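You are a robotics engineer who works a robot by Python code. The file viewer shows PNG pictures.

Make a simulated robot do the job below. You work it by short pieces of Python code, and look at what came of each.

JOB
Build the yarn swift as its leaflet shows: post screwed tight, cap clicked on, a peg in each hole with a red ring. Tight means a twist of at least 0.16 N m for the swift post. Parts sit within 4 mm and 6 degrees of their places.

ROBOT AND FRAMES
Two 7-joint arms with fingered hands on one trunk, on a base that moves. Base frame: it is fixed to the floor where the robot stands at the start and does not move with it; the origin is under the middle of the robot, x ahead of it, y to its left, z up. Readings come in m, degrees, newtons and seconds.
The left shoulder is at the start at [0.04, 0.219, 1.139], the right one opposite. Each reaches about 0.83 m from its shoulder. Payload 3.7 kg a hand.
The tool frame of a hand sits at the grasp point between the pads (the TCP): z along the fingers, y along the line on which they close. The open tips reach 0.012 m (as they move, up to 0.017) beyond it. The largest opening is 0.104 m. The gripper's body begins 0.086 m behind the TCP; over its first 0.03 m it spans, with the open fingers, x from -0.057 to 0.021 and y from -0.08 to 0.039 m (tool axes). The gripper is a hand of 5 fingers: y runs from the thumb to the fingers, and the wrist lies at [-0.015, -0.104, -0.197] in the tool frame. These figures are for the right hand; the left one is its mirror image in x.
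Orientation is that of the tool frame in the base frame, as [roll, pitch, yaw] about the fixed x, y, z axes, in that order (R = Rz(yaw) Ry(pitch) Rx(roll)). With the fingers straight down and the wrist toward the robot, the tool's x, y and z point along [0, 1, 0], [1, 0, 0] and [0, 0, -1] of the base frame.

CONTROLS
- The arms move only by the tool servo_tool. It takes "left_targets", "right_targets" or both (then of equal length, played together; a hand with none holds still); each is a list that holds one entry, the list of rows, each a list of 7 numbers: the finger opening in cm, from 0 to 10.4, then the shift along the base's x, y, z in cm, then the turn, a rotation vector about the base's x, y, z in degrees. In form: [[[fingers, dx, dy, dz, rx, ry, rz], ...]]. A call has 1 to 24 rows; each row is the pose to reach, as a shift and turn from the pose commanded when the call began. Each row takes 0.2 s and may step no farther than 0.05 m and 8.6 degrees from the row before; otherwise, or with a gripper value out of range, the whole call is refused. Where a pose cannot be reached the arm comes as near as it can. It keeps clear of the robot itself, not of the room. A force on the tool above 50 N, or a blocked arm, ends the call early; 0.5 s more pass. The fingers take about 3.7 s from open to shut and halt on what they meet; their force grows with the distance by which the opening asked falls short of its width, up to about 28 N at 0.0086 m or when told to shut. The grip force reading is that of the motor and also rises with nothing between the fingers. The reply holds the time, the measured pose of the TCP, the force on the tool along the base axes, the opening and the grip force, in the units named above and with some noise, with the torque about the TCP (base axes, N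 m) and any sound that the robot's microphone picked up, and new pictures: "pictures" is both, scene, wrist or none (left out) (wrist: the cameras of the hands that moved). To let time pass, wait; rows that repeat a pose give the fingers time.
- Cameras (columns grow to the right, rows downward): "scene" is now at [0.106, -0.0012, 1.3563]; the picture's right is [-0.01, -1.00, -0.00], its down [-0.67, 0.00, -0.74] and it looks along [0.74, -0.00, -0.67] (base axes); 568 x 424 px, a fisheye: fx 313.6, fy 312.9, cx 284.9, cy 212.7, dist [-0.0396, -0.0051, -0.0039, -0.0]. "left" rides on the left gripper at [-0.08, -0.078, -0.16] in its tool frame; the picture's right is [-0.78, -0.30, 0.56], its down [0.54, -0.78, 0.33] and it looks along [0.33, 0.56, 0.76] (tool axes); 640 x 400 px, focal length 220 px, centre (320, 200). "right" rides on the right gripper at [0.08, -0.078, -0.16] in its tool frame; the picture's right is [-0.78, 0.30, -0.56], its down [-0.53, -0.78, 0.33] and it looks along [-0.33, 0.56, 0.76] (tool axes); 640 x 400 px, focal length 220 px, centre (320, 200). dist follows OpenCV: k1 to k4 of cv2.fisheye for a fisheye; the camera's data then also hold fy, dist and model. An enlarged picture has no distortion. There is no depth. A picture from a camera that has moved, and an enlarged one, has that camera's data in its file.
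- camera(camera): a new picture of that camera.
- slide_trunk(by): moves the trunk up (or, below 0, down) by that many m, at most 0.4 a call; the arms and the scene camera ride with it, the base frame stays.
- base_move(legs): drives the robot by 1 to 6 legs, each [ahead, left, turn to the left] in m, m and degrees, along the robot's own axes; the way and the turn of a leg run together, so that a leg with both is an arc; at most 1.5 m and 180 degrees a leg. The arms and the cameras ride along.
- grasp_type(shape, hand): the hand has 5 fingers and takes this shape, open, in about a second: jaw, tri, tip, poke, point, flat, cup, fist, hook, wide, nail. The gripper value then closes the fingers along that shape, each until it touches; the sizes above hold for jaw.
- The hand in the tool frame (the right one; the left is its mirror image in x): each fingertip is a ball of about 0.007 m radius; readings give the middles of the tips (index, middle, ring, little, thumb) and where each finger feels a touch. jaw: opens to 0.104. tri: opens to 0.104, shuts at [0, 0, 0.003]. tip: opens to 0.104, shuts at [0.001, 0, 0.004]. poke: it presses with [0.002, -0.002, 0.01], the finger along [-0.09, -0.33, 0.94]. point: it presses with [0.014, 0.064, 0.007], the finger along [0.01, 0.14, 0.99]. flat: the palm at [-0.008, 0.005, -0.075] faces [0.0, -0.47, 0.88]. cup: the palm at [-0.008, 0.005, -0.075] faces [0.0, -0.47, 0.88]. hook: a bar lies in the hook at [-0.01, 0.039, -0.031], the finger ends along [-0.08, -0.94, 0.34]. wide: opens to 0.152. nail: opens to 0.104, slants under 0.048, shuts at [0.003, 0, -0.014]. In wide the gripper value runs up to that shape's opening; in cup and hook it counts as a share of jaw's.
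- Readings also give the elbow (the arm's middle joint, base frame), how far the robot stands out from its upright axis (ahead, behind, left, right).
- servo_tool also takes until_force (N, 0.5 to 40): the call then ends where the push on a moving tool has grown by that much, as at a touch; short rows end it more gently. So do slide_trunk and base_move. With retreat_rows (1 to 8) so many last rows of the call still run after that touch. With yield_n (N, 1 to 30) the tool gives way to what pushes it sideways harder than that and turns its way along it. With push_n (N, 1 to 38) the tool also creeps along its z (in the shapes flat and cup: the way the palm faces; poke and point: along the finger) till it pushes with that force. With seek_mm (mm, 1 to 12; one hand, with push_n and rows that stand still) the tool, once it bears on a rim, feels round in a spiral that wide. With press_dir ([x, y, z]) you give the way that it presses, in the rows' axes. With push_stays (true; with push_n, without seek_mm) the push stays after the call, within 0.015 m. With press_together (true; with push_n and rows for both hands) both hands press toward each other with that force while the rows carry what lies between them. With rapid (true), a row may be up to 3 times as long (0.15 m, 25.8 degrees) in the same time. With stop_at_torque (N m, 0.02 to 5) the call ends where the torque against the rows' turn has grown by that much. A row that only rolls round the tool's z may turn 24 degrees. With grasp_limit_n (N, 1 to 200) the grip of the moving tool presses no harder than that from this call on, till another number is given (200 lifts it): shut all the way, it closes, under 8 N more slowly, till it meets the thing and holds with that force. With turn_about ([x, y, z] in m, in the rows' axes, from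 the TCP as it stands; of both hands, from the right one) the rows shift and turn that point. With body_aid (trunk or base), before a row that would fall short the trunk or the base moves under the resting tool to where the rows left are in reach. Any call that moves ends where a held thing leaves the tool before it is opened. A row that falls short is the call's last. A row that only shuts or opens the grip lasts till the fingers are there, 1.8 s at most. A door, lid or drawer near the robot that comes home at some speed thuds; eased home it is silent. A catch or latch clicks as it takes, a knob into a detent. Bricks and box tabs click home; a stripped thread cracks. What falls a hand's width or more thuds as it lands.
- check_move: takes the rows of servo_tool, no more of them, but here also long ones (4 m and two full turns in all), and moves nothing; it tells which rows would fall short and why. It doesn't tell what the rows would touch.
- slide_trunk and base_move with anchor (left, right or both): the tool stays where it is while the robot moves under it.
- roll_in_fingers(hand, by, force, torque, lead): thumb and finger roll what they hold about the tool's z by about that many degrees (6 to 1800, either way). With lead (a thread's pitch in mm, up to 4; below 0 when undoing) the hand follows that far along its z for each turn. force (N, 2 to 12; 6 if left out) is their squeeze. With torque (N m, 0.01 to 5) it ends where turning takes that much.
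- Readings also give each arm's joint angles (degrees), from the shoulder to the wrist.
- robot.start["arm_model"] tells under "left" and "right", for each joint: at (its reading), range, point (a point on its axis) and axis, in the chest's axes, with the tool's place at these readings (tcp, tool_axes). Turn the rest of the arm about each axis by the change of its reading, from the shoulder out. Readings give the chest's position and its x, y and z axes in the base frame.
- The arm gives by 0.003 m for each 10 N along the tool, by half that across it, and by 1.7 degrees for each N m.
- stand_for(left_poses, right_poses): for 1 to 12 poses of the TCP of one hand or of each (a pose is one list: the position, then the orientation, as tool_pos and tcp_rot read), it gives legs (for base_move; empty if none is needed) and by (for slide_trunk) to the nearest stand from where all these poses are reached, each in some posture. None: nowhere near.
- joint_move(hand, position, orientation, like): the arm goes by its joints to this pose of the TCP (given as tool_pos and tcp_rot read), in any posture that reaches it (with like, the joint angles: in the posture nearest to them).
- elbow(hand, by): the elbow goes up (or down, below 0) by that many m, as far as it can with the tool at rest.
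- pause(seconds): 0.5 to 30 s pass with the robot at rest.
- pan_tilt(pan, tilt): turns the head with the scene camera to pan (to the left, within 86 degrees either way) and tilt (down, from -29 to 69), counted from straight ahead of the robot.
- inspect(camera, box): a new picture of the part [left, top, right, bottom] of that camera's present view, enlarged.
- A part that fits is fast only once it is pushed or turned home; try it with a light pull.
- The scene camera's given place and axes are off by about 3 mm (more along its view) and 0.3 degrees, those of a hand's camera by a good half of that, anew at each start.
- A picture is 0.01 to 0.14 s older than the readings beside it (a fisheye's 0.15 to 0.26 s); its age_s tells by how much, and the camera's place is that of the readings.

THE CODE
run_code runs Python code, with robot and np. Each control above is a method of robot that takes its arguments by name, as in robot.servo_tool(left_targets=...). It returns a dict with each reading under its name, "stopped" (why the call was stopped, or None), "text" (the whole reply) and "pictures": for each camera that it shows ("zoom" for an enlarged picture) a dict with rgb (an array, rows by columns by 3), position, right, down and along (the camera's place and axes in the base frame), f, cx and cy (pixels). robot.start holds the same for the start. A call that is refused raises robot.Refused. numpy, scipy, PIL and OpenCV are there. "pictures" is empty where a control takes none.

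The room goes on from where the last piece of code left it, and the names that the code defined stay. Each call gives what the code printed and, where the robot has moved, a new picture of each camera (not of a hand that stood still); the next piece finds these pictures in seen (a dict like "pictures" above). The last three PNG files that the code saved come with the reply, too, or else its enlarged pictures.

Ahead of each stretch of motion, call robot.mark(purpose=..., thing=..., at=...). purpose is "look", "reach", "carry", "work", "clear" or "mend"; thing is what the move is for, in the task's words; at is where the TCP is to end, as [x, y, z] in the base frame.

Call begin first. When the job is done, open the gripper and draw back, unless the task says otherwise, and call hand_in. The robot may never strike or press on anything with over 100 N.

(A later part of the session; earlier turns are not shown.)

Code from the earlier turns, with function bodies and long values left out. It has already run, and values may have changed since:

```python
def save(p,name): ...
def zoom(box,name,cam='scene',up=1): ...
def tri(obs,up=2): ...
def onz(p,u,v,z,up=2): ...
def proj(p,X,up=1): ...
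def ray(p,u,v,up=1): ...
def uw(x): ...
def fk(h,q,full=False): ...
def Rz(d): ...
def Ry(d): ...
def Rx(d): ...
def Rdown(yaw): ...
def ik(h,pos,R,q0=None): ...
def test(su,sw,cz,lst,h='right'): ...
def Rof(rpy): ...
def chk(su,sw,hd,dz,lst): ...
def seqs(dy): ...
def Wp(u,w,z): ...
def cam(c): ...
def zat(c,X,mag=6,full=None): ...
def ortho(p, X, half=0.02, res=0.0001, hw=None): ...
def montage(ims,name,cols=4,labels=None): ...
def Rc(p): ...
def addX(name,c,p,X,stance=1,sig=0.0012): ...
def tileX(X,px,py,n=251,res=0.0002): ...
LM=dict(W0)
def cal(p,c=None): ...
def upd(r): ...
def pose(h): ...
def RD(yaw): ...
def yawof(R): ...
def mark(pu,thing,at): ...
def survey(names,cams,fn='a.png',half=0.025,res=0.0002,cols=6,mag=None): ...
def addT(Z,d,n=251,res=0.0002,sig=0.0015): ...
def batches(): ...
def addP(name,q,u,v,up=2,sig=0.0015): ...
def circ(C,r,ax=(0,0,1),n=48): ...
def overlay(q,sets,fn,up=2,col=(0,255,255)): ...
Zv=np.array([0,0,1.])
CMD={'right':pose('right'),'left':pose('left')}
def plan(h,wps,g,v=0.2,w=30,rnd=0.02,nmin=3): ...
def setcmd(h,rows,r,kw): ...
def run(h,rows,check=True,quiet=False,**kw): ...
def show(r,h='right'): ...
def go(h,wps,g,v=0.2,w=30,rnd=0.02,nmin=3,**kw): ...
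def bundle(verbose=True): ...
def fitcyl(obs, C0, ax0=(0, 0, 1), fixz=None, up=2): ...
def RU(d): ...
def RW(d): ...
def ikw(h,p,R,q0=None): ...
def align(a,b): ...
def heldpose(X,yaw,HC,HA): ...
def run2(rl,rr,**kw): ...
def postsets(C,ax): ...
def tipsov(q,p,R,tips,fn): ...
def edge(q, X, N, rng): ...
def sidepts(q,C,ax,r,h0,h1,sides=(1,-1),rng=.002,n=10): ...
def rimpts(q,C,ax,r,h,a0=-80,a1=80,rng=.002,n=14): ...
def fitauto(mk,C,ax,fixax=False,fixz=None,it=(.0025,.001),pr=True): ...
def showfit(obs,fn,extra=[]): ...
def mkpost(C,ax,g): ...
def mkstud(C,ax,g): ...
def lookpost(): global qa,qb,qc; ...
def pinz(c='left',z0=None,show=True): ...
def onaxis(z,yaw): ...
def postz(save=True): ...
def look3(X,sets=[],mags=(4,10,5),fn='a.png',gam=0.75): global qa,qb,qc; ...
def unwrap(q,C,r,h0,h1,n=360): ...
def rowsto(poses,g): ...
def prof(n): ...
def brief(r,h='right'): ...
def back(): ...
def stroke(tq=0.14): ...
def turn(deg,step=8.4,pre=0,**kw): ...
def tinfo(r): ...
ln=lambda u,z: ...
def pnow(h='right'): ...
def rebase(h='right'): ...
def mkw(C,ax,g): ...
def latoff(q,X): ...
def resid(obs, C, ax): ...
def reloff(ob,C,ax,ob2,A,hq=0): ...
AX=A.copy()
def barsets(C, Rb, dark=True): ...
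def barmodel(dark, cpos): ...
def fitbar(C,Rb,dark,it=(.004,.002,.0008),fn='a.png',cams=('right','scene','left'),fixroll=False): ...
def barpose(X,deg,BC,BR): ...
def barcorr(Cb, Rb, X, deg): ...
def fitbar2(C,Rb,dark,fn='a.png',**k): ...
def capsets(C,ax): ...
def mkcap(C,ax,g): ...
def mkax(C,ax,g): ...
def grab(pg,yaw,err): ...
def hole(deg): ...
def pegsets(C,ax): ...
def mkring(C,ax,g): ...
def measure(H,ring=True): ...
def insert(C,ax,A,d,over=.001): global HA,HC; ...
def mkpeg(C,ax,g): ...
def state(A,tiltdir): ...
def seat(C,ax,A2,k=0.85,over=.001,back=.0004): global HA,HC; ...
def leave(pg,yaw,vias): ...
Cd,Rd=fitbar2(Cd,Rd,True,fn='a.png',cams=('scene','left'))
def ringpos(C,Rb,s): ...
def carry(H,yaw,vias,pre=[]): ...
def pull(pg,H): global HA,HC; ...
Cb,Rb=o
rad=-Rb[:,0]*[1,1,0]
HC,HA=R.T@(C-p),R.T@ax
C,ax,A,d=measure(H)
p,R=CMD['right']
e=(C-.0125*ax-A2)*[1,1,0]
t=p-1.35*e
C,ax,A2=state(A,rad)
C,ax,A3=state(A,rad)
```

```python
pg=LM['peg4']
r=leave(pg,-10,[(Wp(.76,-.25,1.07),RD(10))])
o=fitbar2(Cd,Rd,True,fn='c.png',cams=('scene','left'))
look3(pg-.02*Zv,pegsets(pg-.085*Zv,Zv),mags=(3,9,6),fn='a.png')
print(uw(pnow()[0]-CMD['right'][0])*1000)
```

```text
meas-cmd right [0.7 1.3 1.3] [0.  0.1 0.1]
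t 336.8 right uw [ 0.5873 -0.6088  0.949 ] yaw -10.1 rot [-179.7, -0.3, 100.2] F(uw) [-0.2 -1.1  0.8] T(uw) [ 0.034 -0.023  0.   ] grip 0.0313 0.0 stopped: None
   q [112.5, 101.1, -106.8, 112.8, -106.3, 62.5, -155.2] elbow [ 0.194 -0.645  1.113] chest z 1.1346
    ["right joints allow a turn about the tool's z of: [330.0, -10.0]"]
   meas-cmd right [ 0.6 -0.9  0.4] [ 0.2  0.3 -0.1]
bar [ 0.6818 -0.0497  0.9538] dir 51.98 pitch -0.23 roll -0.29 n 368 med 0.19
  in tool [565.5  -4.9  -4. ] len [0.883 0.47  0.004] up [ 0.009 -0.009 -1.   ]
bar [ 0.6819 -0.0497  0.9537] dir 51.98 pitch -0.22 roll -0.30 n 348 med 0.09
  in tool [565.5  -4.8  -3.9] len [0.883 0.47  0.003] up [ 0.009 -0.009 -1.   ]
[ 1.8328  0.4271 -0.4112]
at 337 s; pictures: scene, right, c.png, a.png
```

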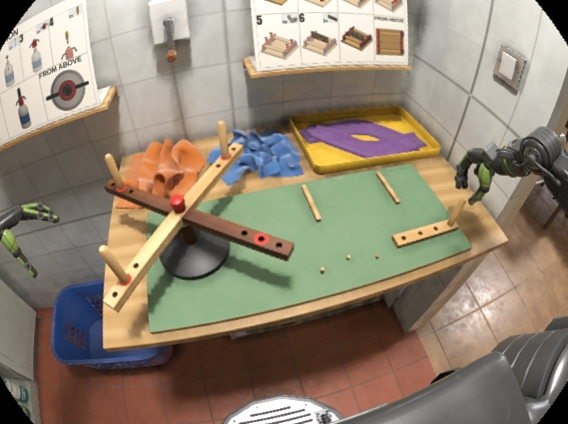

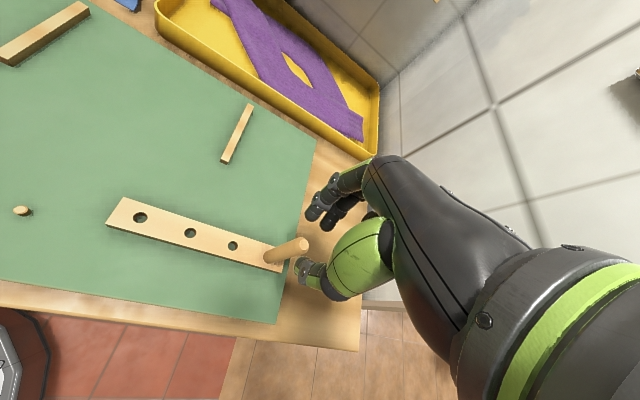

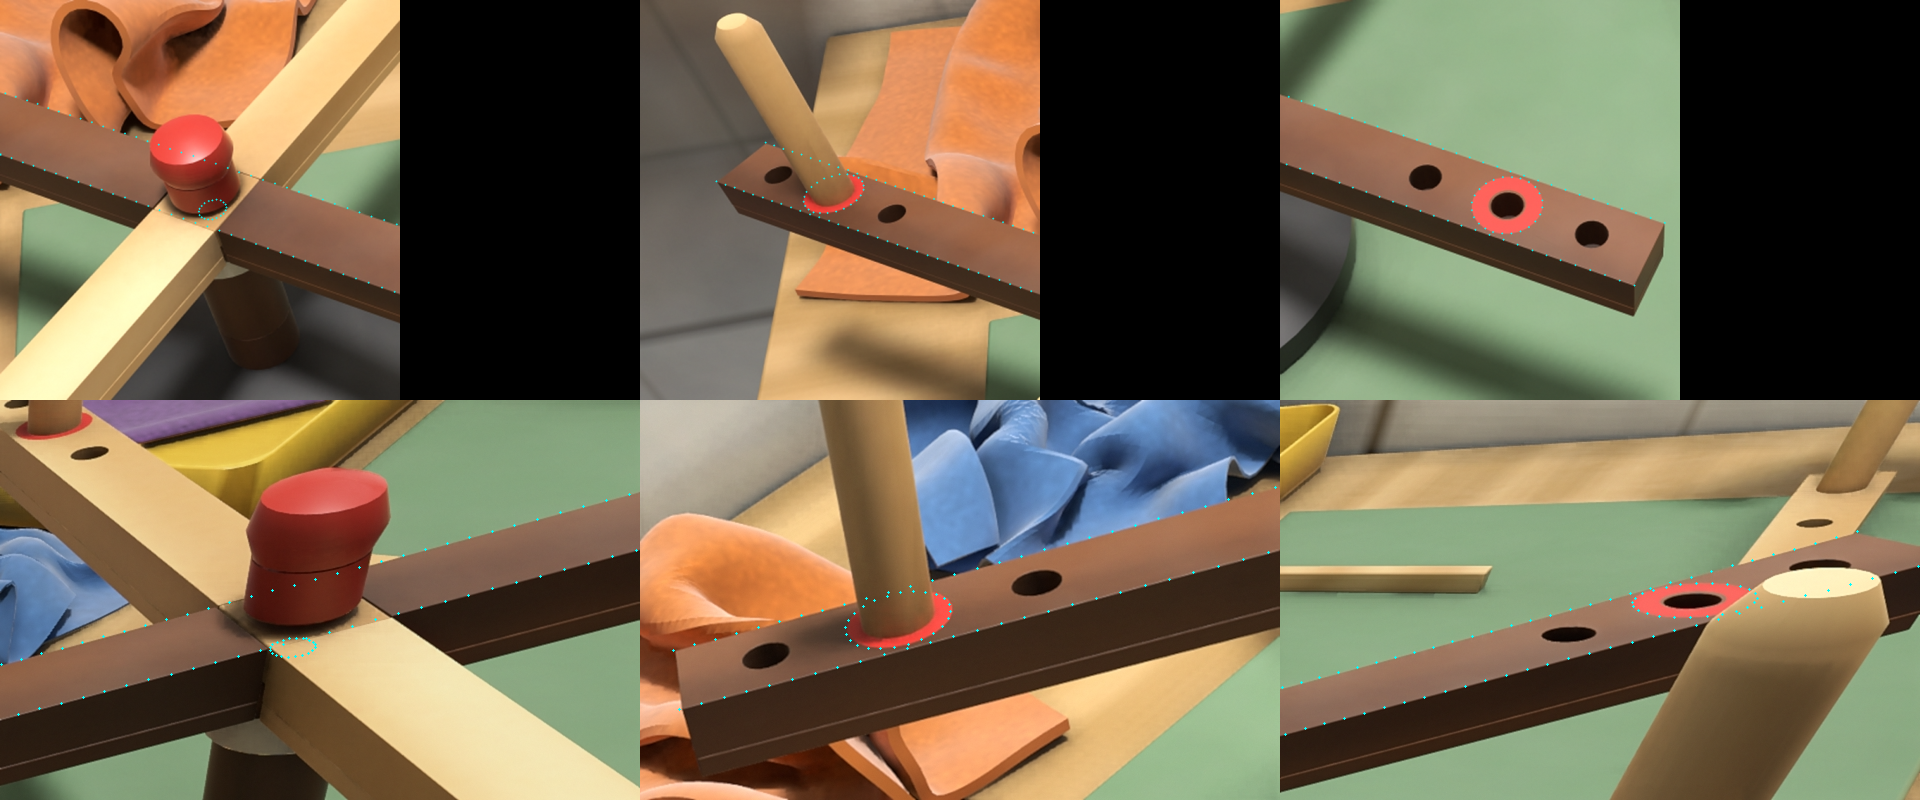

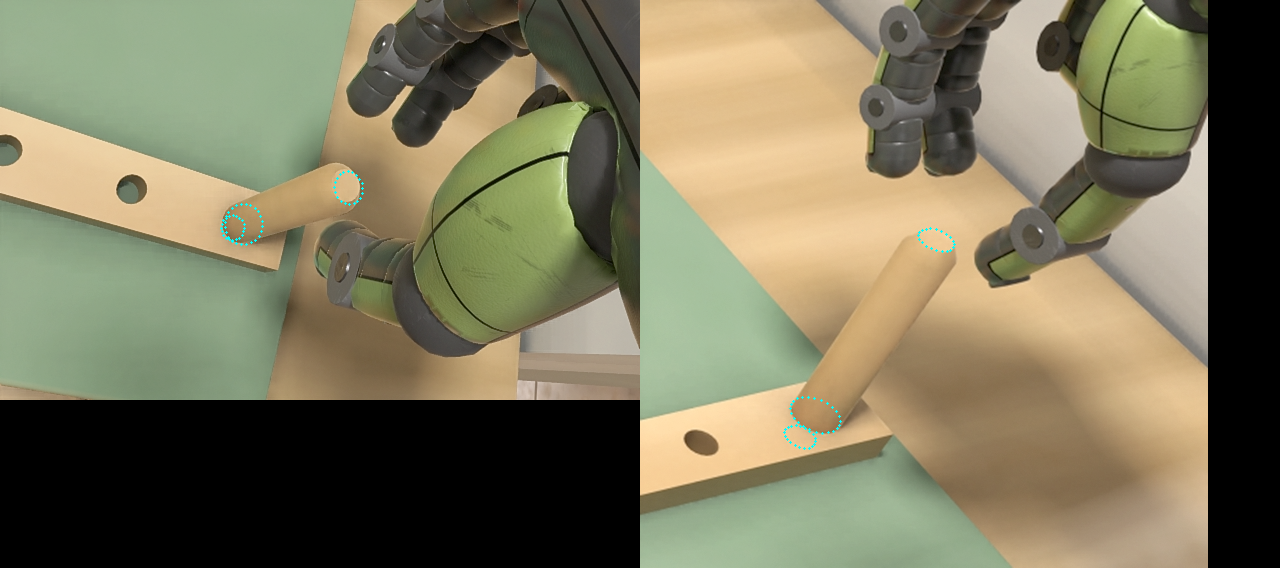

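```python
Cd,Rd=o
r=grab(pg,-10,Wp(-.0008,-.0002,0))
H=ringpos(Cd,Rd,-1);H[2]=.9535;rad=-Rd[:,0]*[1,1,0];print(uw(H))
assert sum(t is not None for t in r['right_touch'])>=3
r=pull(pg,H)
print(r['right_fingertips'],r['right_touch'])
p,R=pnow();C,ax=p+R@HC,R@HA
look3(C+.03*Zv,pegsets(C,ax),mags=(3.5,9,6),fn='b.png')
C,ax,ob=fitauto(mkpeg,C,ax,it=(.004,.002,.001));print(R.T@(C-p)*1000,R.T@ax)
showfit(ob,'b.png',pegsets(C,ax))
```

```text
t 340.2 right uw [ 0.5879 -0.6068  0.9027] yaw -9.9 rot [-179.8, -0.2, 100.4] F(uw) [0.  0.3 0.3] T(uw) [ 0.003  0.009 -0.02 ] grip 0.0087 5.1 stopped: None
   q [107.7, 101.2, -111.4, 112.7, -110.6, 53.9, -152.4] elbow [ 0.191 -0.641  1.115] chest z 1.1346
    ['left_mean force: [-0.18, -0.11, 0.27]', 'right_mean force: [0.29, -0.12, -0.12]', 'right_touch: [[0.005, 0.0071, 0.0041], [-0.0049, 0.0061, 0.0035], -, -, [-0.0001, -0.0084, 0.003]]', "right joints allow a turn about the tool's z of: [330.0, -10.0]"]
   meas-cmd right [ 1.9  0.7 -0.8] [0.2 0.2 0.1]
[[0.009, 0.011, 0.004], [-0.0083, 0.0102, 0.0042], [-0.0246, -0.0072, -0.0618], [-0.0359, -0.0068, -0.0681], [0.0004, -0.0135, 0.0024]]
[ 0.5833 -0.1757  0.9535]
[-0.8496  0.4525 58.6972]
   meas-cmd right [ 1.7  0.6 -0.6] [0.1 0.3 0. ]
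[[0.0078, 0.011, 0.0043], [-0.0091, 0.0101, 0.0042], [-0.0247, -0.0048, -0.0652], [-0.0374, -0.0066, -0.0704], [0.0004, -0.0135, 0.0024]] [[0.0052, 0.0073, 0.0037], [-0.005, 0.0059, 0.004], None, None, [0.0003, -0.0077, 0.0028]]
fit [ 0.5865 -0.6066  0.8683] tilt uw deg [ 0.12 -1.4 ] n 77 med res 0.21 out 13
[ 1.1683  1.2523 61.2524] [-0.024   0.0009 -0.9997]
at 341 s; pictures: scene, right, b.png
```

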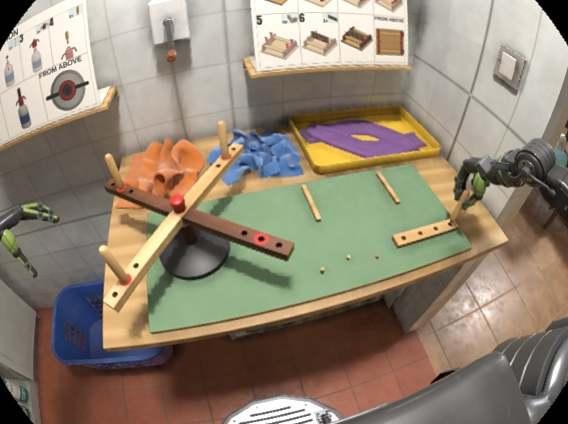

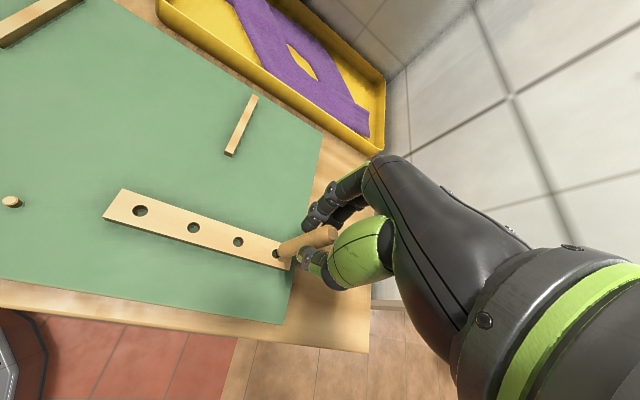

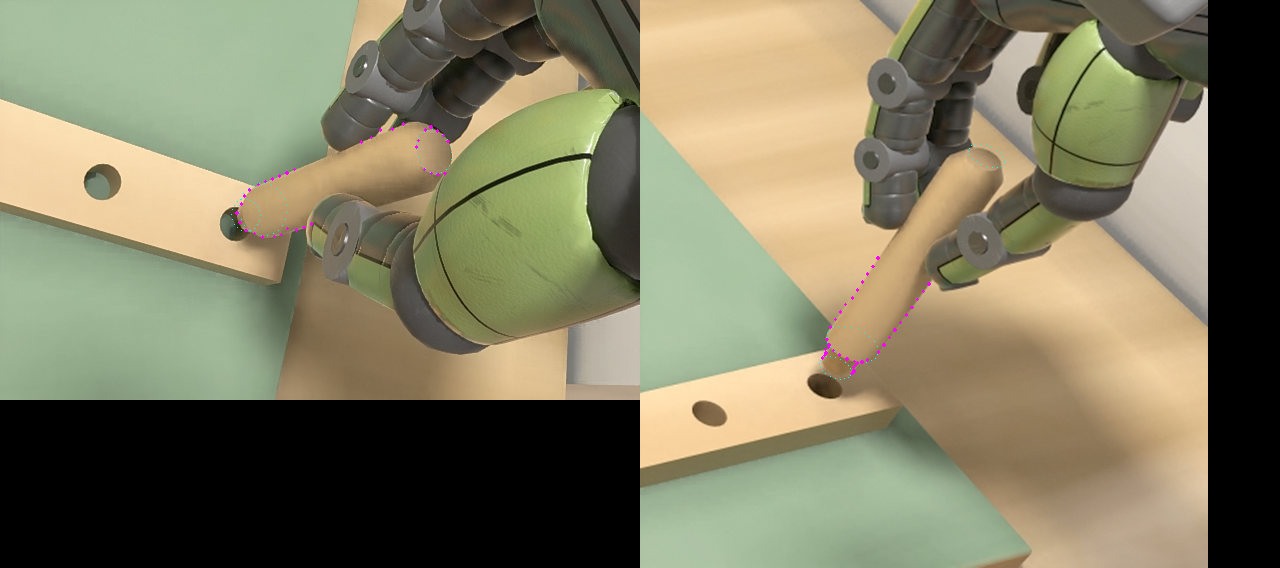

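```python
HC,HA=R.T@(C-p),R.T@ax;HC[2]=.0595
r=carry(H,25,[(Wp(.585,-.575,.985),RD(-7)),(Wp(.583,-.42,1.05),RD(6))])
C,ax,A,d=measure(H)
```

```text
19
t 346.1 right uw [ 0.5835 -0.1743  1.0302] yaw 24.7 rot [-179.7, 1.1, 135.0] F(uw) [ 0.7 -0.4 -0.1] T(uw) [-0.02  -0.025  0.02 ] grip 0.0083 5.9 stopped: None
   q [115.8, 40.1, -96.5, 130.1, -103.0, 71.4, -110.1] elbow [ 0.457 -0.52   1.246] chest z 1.1346
    ['right_touch: [[0.0044, 0.0071, 0.0034], [-0.0062, 0.0057, 0.0041], -, -, [0.0, -0.0078, 0.0032]]', "right joints allow a turn about the tool's z of: [320.0, -40.0]"]
   meas-cmd right [1.5 1.8 0.7] [-0.1  0.4 -0.3]
[[0.0078, 0.011, 0.0043], [-0.0091, 0.0101, 0.0042], [-0.0246, -0.004, -0.0659], [-0.0374, -0.0066, -0.0704], [-0.0001, -0.0125, 0.0031]]
now-cmd [0.8522 1.6938 0.2815]
fit [ 0.5838 -0.1746  0.9711] tilt uw deg [-0.97  0.84] n 115 med res 0.08 out 10
fit [ 0.5839 -0.1757  0.9535] tilt uw deg [ 0. -0.] n 60 med res 0.13 out 3
right dir [0.39 0.92] off 0.56
scene dir [0.15 0.99] off 1.02
left dir [1.   0.07] off -0.29
offset uw mm [-0.3928  0.947   0.    ]
direct [0.0962 0.8316 4.6392]
at 346 s; pictures: scene, right, b.png
```

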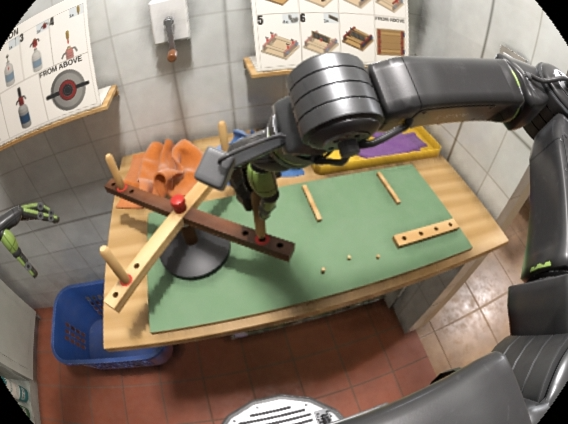

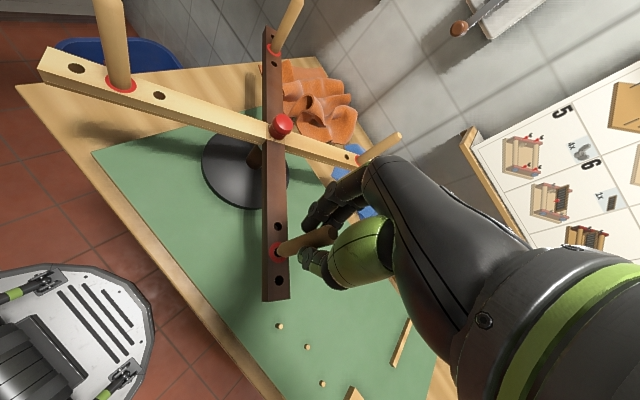

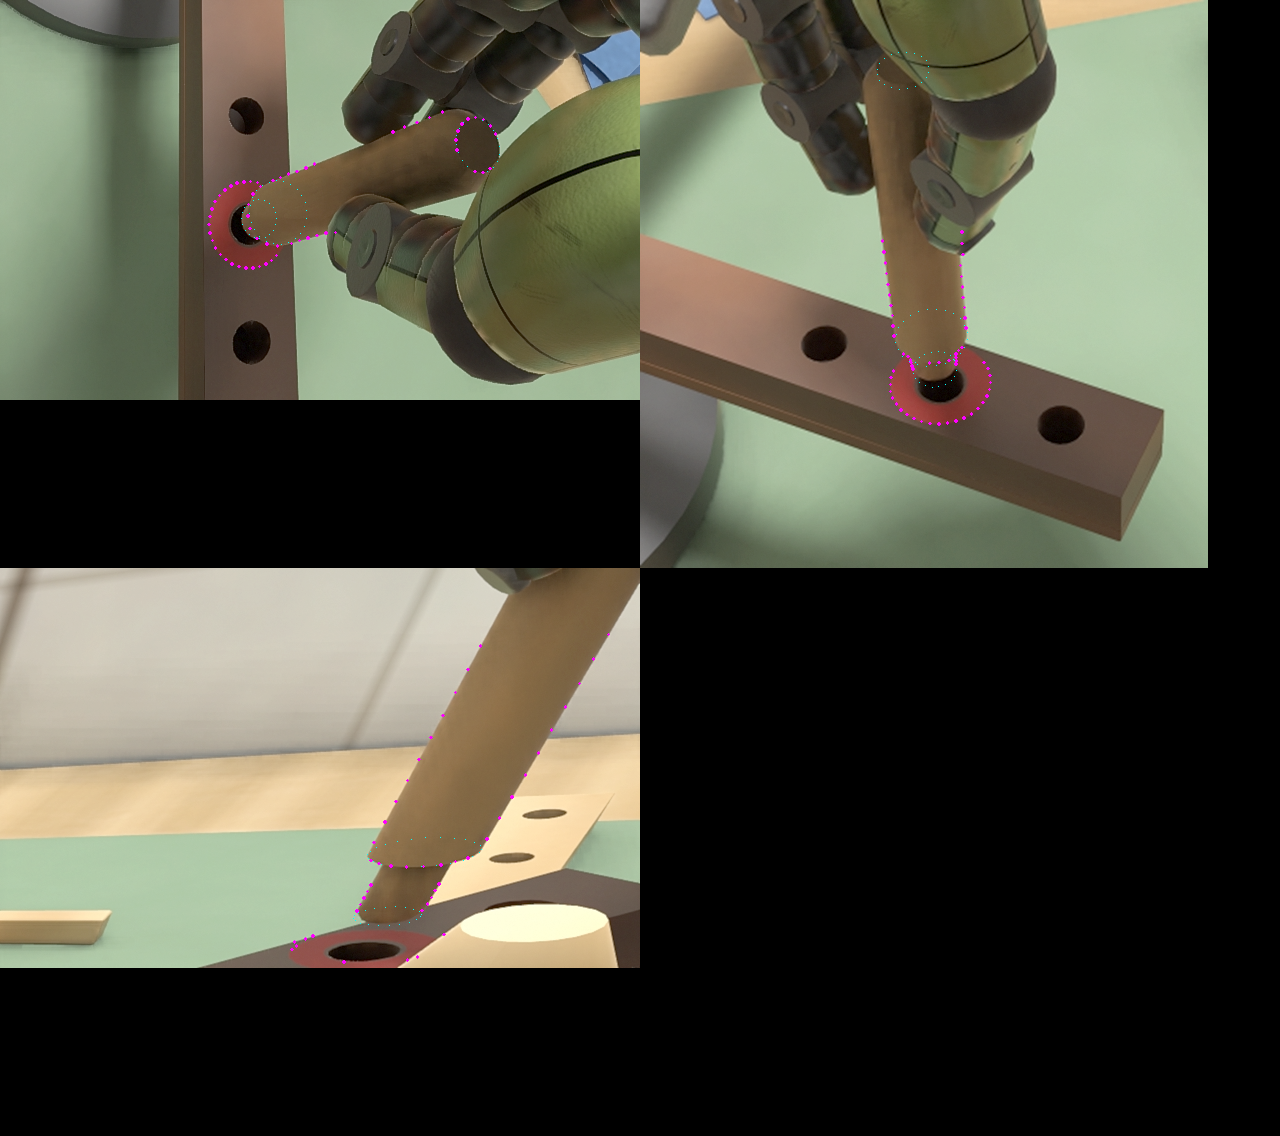

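```python
mark('carry','peg',CMD['right'][0]-.018*Zv)
r=insert(C,ax,A,Wp(-.0003,.0005,0),over=-.009)
C,ax,A2=state(A,rad)
```

```text
t 347.7 right uw [ 0.5836 -0.1775  1.0214] yaw 25.0 rot [-179.4, 0.2, 135.3] F(uw) [0.5 0.  0.6] T(uw) [ 0.003  0.009 -0.01 ] grip 0.0098 6.1 stopped: None
   q [114.4, 41.3, -97.0, 130.4, -104.1, 70.0, -110.7] elbow [ 0.459 -0.526  1.238] chest z 1.1346
    ['right_touch: [[0.0048, 0.0067, 0.0035], [-0.005, 0.0058, 0.0044], -, -, [-0.0003, -0.0084, 0.0033]]', "right joints allow a turn about the tool's z of: [320.0, -40.0]"]
   meas-cmd right [0.  0.1 0.5] [-0.1  0.1 -0. ]
[ 1.2442 -1.3671  8.4977]
fit [ 0.5835 -0.1773  0.963 ] tilt uw deg [0.44 0.46] n 115 med res 0.07 out 5
ring [ 0.5836 -0.1759  0.9533] 58 tip-hole (radial,tangential,z) [ 1.26  0.78 -2.81] in tool [ 1.2 -0.3 57.6] [-0.002 -0.001 -1.   ]
at 348 s; pictures: scene, right, a.png
```

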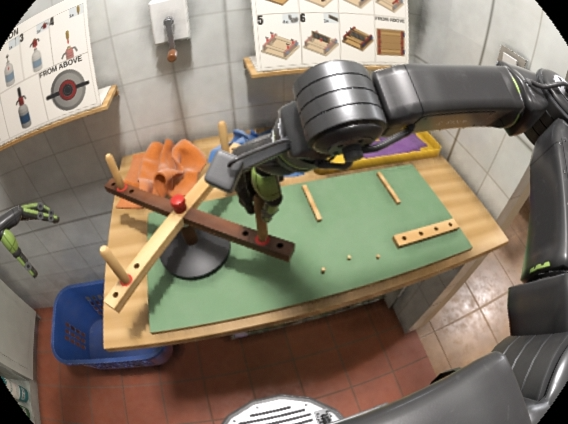

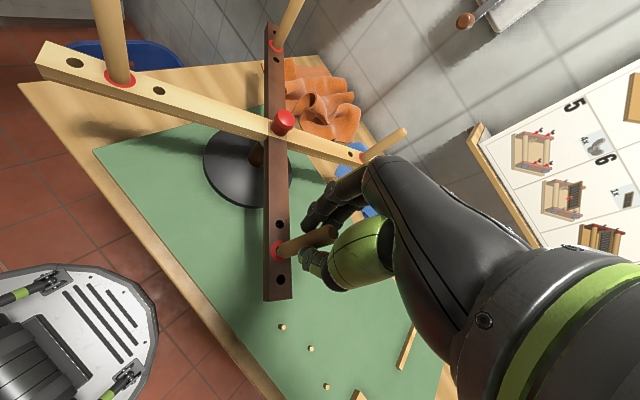

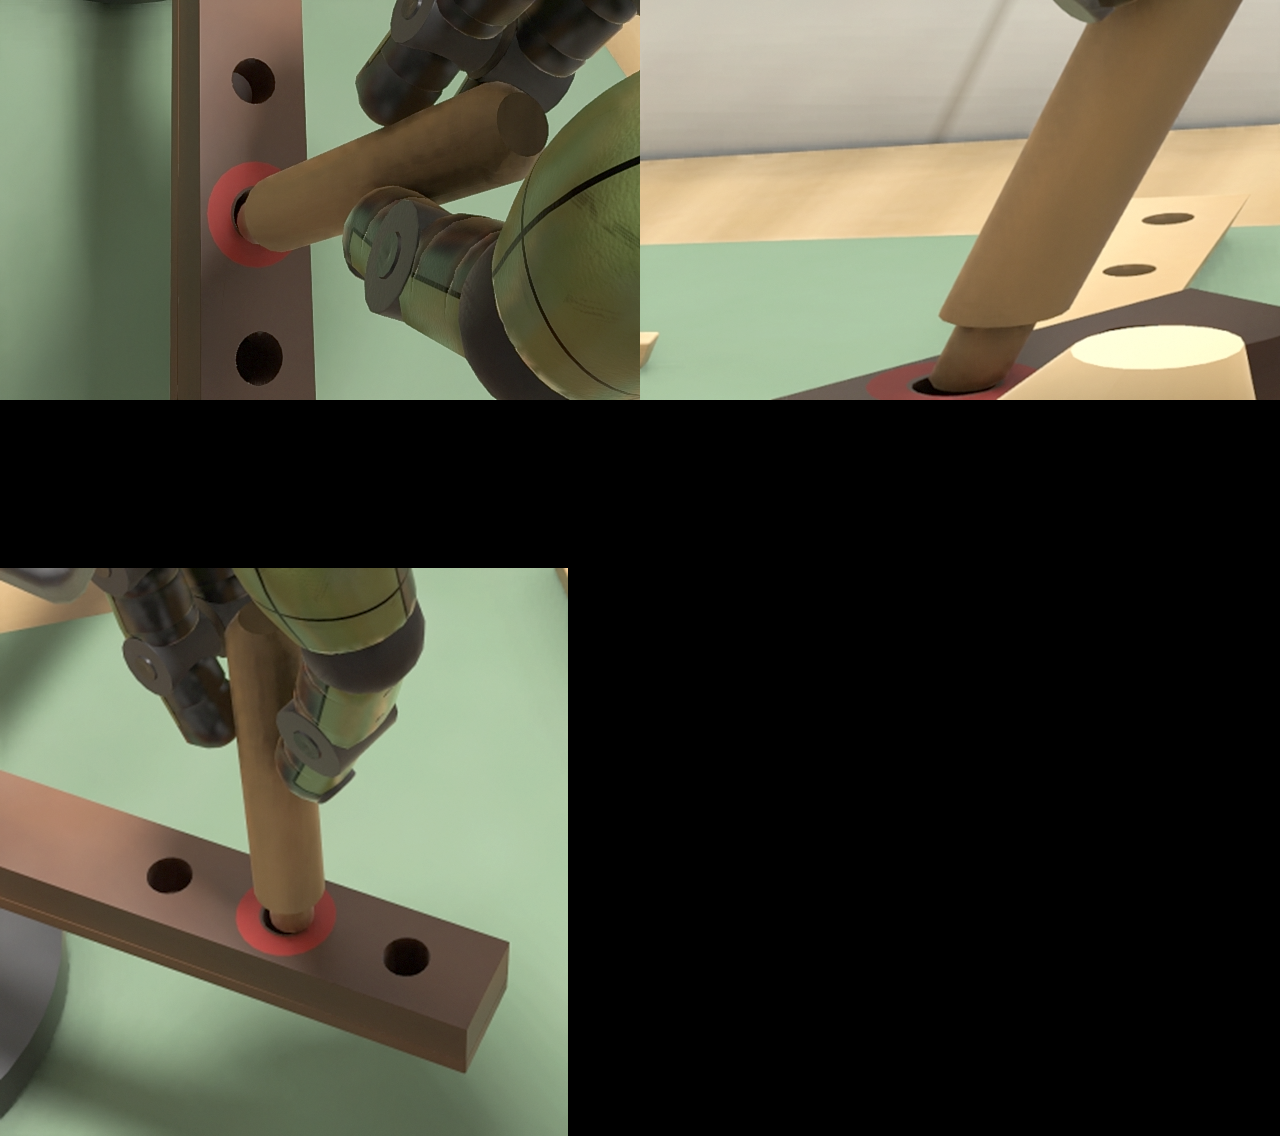

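```python
look3(C+.002*Zv,[],mags=(5,12,6),fn='a.png')
C,ax,ob=fitauto(mkpeg,C,ax,it=(.002,.001))
zt=C[2]-.0118
A2,_,ob2=fitauto(mkring,np.array([A2[0],A2[1],zt]),Zv,True,zt,it=(.003,.0015,.001))
e=reloff(ob,C,ax,ob2,A2,-.0125);print(uw(C-.0125*ax-A2)*1000, e@rad*1000)
assert np.linalg.norm(e)<.003
p,R=CMD['right'];t=p-1.3*e
mark('work','peg',t)
r=run('right',rowsto([(p-.45*e,R),(p-.85*e,R),(p-1.15*e,R),(t,R)],0))
C,ax,A2=state(A,rad)
```

```text
fit [ 0.5835 -0.1773  0.963 ] tilt uw deg [0.44 0.47] n 115 med res 0.07 out 7
fit [ 0.5847 -0.1762  0.9512] tilt uw deg [-0. -0.] n 69 med res 0.13 out 1
right dir [0.35 0.94] off -1.53
scene dir [0.15 0.99] off -1.39
left dir [1.   0.07] off -1.24
offset uw mm [-1.1562 -1.2153  0.    ]
[-1.2279 -1.1745 -0.7004] 1.669570014372524
t 348.8 right uw [ 0.5856 -0.1765  1.0212] yaw 25.0 rot [-179.4, 0.2, 135.3] F(uw) [-0.   0.9  0.5] T(uw) [-0.027 -0.043  0.01 ] grip 0.0098 6.5 stopped: None
   q [114.3, 41.0, -97.0, 129.9, -104.1, 70.0, -110.9] elbow [ 0.463 -0.524  1.241] chest z 1.1346
    ['right_touch: [[0.0051, 0.0059, 0.0049], [-0.0041, 0.0057, 0.0048], -, -, [0.0001, -0.0081, 0.0024]]', "right joints allow a turn about the tool's z of: [320.0, -40.0]"]
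   meas-cmd right [ 0.6 -0.5  0.3] [-0.1  0.1 -0. ]
fit [ 0.5853 -0.1763  0.9624] tilt uw deg [0.73 0.99] n 112 med res 0.09 out 6
ring [ 0.5835 -0.1756  0.9543] 62 tip-hole (radial,tangential,z) [-0.27  1.92 -4.43] in tool [ 0.5 -0.8 57.7] [ 0.007  0.007 -1.   ]
at 349 s; pictures: scene, a.png
```

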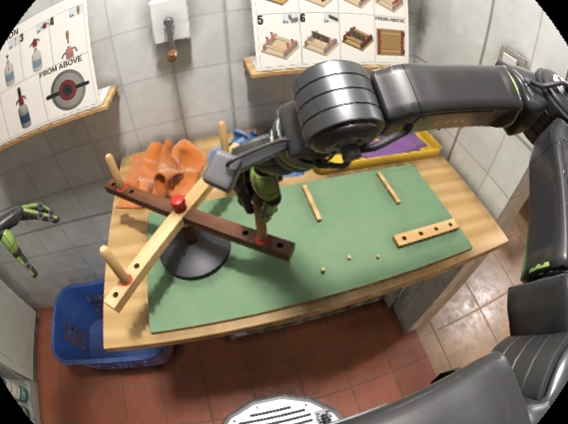

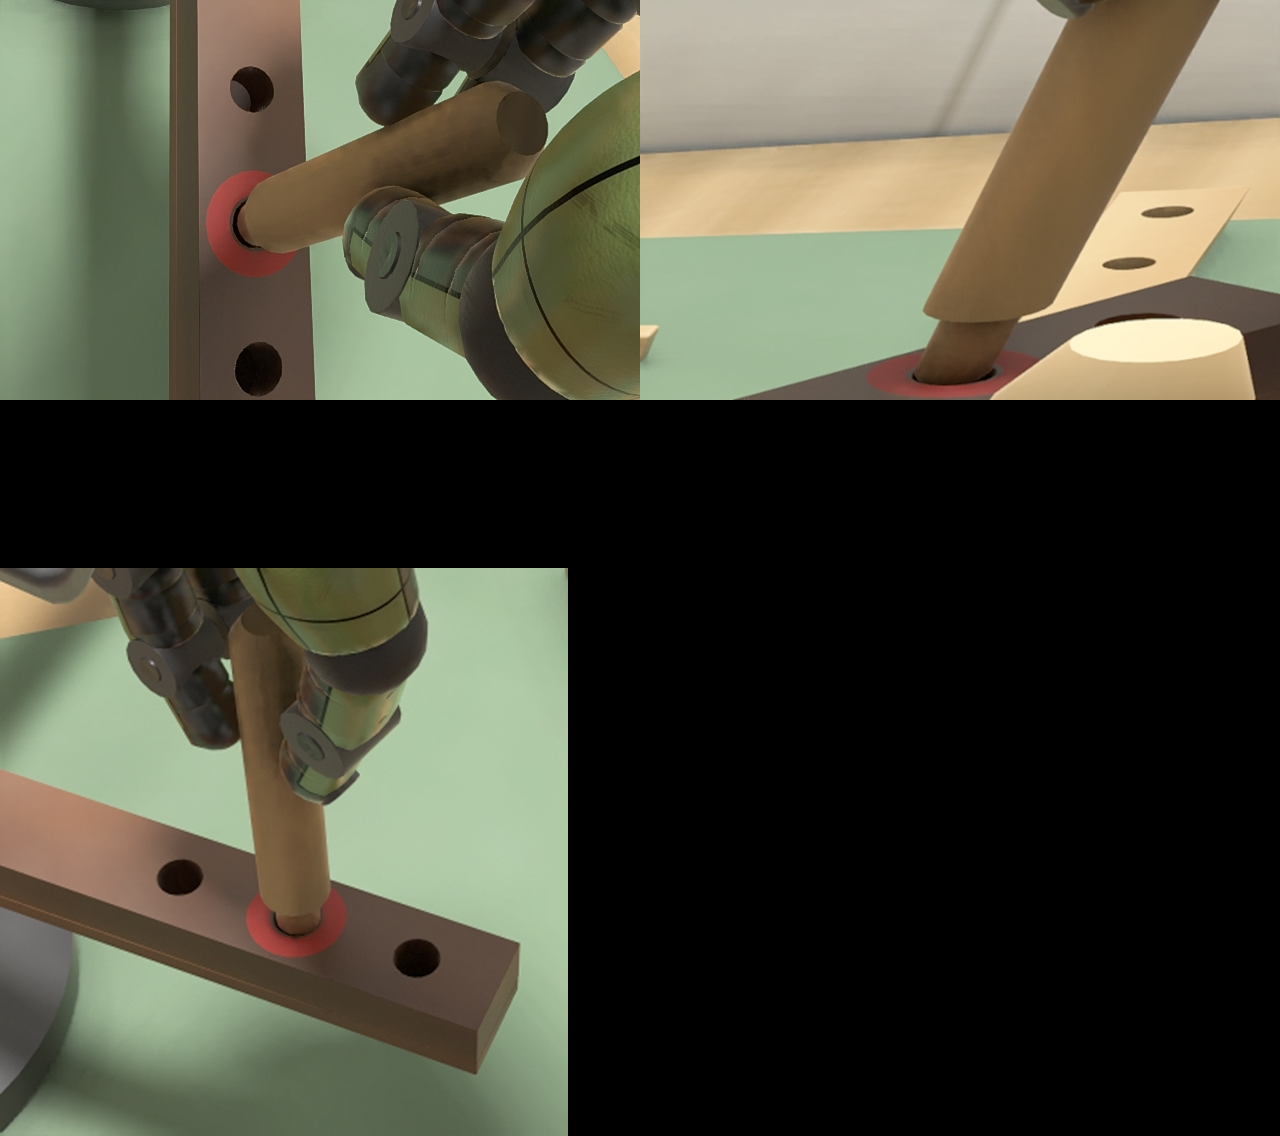

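```python
look3(C-.002*Zv,[],mags=(6,14,7),fn='a.png')
C,ax,ob=fitauto(mkpeg,C,ax,it=(.002,.001))
A2,_,ob2=fitauto(mkring,np.array([C[0],C[1],.9524]),Zv,True,None,it=(.002,.0015,.001))
e=reloff(ob,C,ax,ob2,A2,-.011);print(uw(C-.0125*ax-A2)*1000)
```

```text
fit [ 0.5854 -0.1763  0.963 ] tilt uw deg [0.42 1.09] n 110 med res 0.12 out 9
fit [ 0.5849 -0.1759  0.9519] tilt uw deg [-0.  0.] n 70 med res 0.14 out 4
right dir [0.37 0.93] off -0.31
scene dir [0.15 0.99] off -0.50
left dir [1.   0.07] off 0.35
offset uw mm [ 0.3942 -0.5283  0.    ]
[ 0.3536 -0.6258 -1.4741]
at 349 s; pictures: a.png
```

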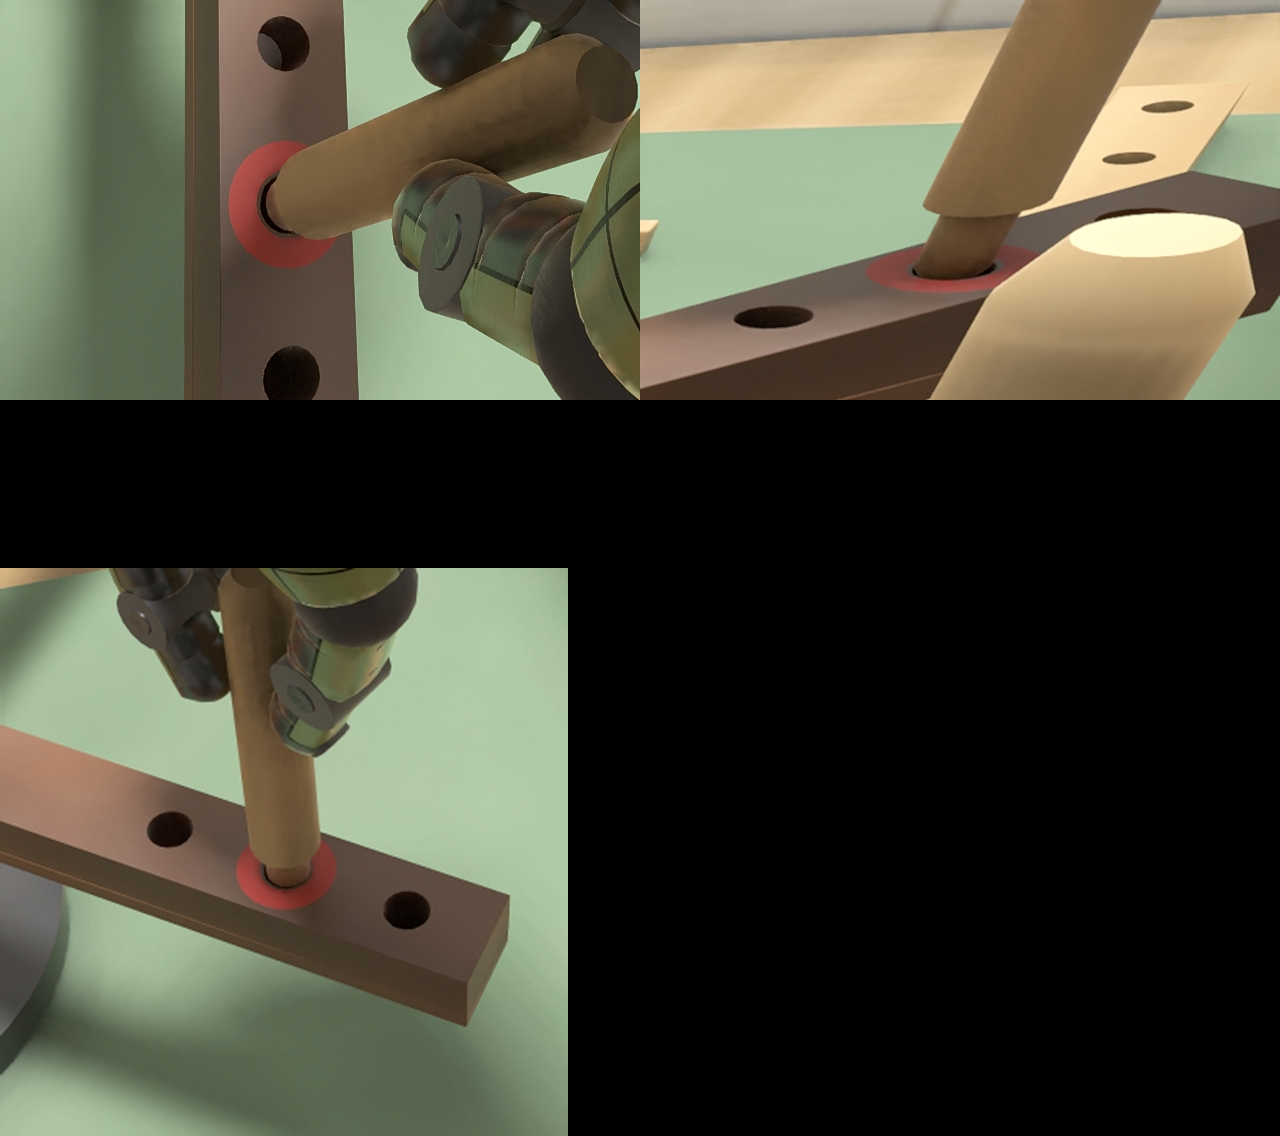

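```python
mark('work','peg',CMD['right'][0]-.012*Zv)
r=seat(C,ax,A2,over=.0008)
p,R=pnow();C,ax=p+R@HC,R@HA
look3(C+.006*Zv,[],mags=(5,12,7),fn='a.png')
```

```text
t 351.0 right uw [ 0.584  -0.1771  1.0095] yaw 25.1 rot [180.0, -0.5, 135.4] F(uw) [ 0.4  1.  -0.5] T(uw) [0.013 0.006 0.   ] grip 0.0098 6.2 stopped: None
   q [113.4, 41.7, -98.8, 131.3, -107.1, 68.1, -109.1] elbow [ 0.463 -0.529  1.232] chest z 1.1347
    ['right_touch: [[0.005, 0.0065, 0.0038], [-0.0046, 0.0068, 0.0037], -, -, [0.0006, -0.0086, 0.0032]]', "right joints allow a turn about the tool's z of: [320.0, -40.0]"]
   meas-cmd right [-0.4 -0.3  0.5] [-0.2  0.2  0.1]
at 351 s; pictures: scene, right, a.png
```

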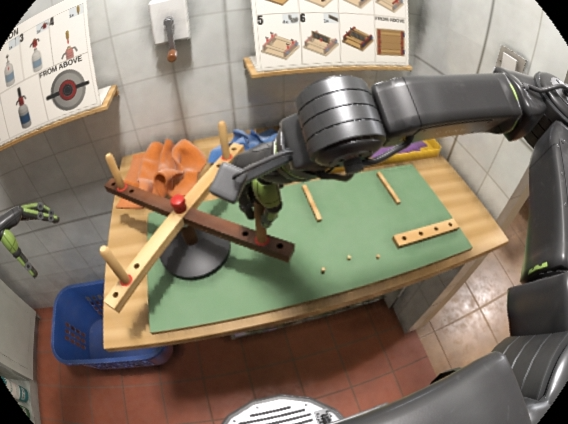

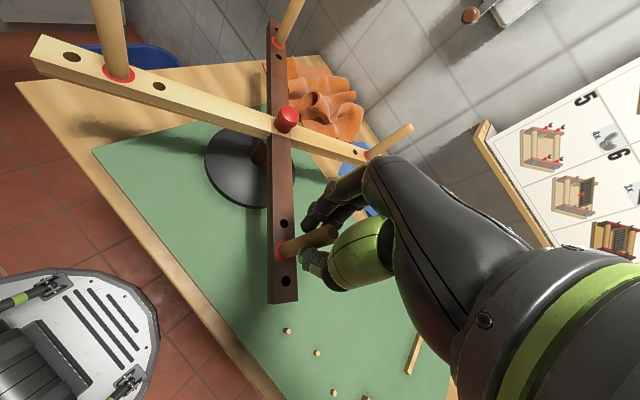

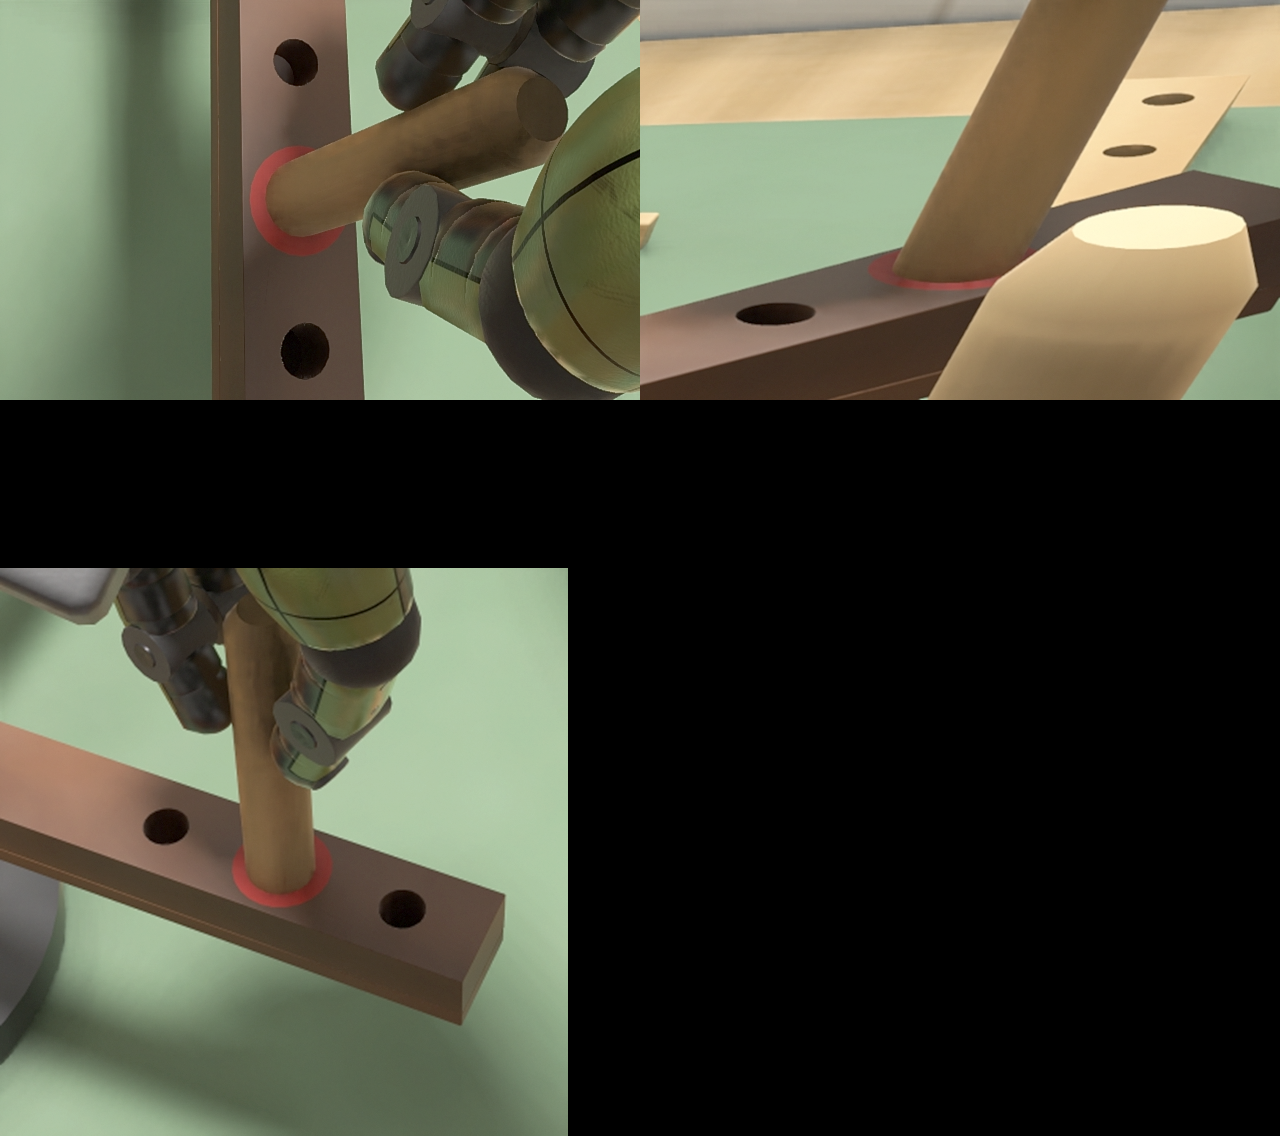

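```python
p,R=CMD['right'];end=Wp(.53,-.35,1.09)
mark('clear','peg',end)
run('right',[[3.0,0,0,0,0,0,0]],quiet=True)
r=go('right',[(p+.064*Zv,R),(end,RD(18))],4.0,v=0.2,rnd=.012)
ob_=fitbar2(Cb,Rb,False,fn='b.png',cams=('scene','left'))
od_=fitbar2(Cd,Rd,True,fn='c.png',cams=('scene','left'))
look3(np.array([AX[0],AX[1],.92]),[],mags=(3,3,3),fn='a.png')
```

```text
meas-cmd right [-0.4 -0.4  0.5] [-0.2  0.2  0.1]
t 354.7 right uw [ 0.5292 -0.3506  1.0893] yaw 18.0 rot [-179.8, 0.1, 128.3] F(uw) [ 0.3 -0.1 -0.1] T(uw) [-0.013 -0.006 -0.03 ] grip 0.0403 0.0 stopped: None
   q [125.1, 78.0, -88.2, 136.8, -83.3, 81.7, -136.4] elbow [ 0.3   -0.638  1.182] chest z 1.1368
    ["right joints allow a turn about the tool's z of: [310.0, -20.0]"]
   meas-cmd right [-0.8 -0.6 -0.7] [-0.2  0.1 -0. ]
bar [ 0.6829 -0.0496  0.9524] dir 141.36 pitch -0.08 roll -0.12 n 425 med 0.11
  in tool [238.5 237.9 136.2] len [ 0.835 -0.55   0.003] up [-0.001 -0.007 -1.   ]
bar [ 0.6829 -0.0496  0.9524] dir 141.35 pitch -0.07 roll 0.03 n 416 med 0.1
  in tool [238.4 237.9 136.2] len [ 0.835 -0.55   0.003] up [ 0.001 -0.005 -1.   ]
bar [ 0.683  -0.0492  0.9529] dir 51.88 pitch -0.06 roll -0.31 n 354 med 0.19
  in tool [238.8 238.1 135.6] len [ 0.557  0.83  -0.003] up [ 0.004 -0.007 -1.   ]
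bar [ 0.6828 -0.0494  0.9528] dir 51.94 pitch 0.02 roll -0.38 n 335 med 0.09
  in tool [238.6 237.8 135.8] len [ 0.558  0.83  -0.005] up [ 0.005 -0.009 -1.   ]
at 355 s; pictures: scene, right, b.png, c.png, a.png
```

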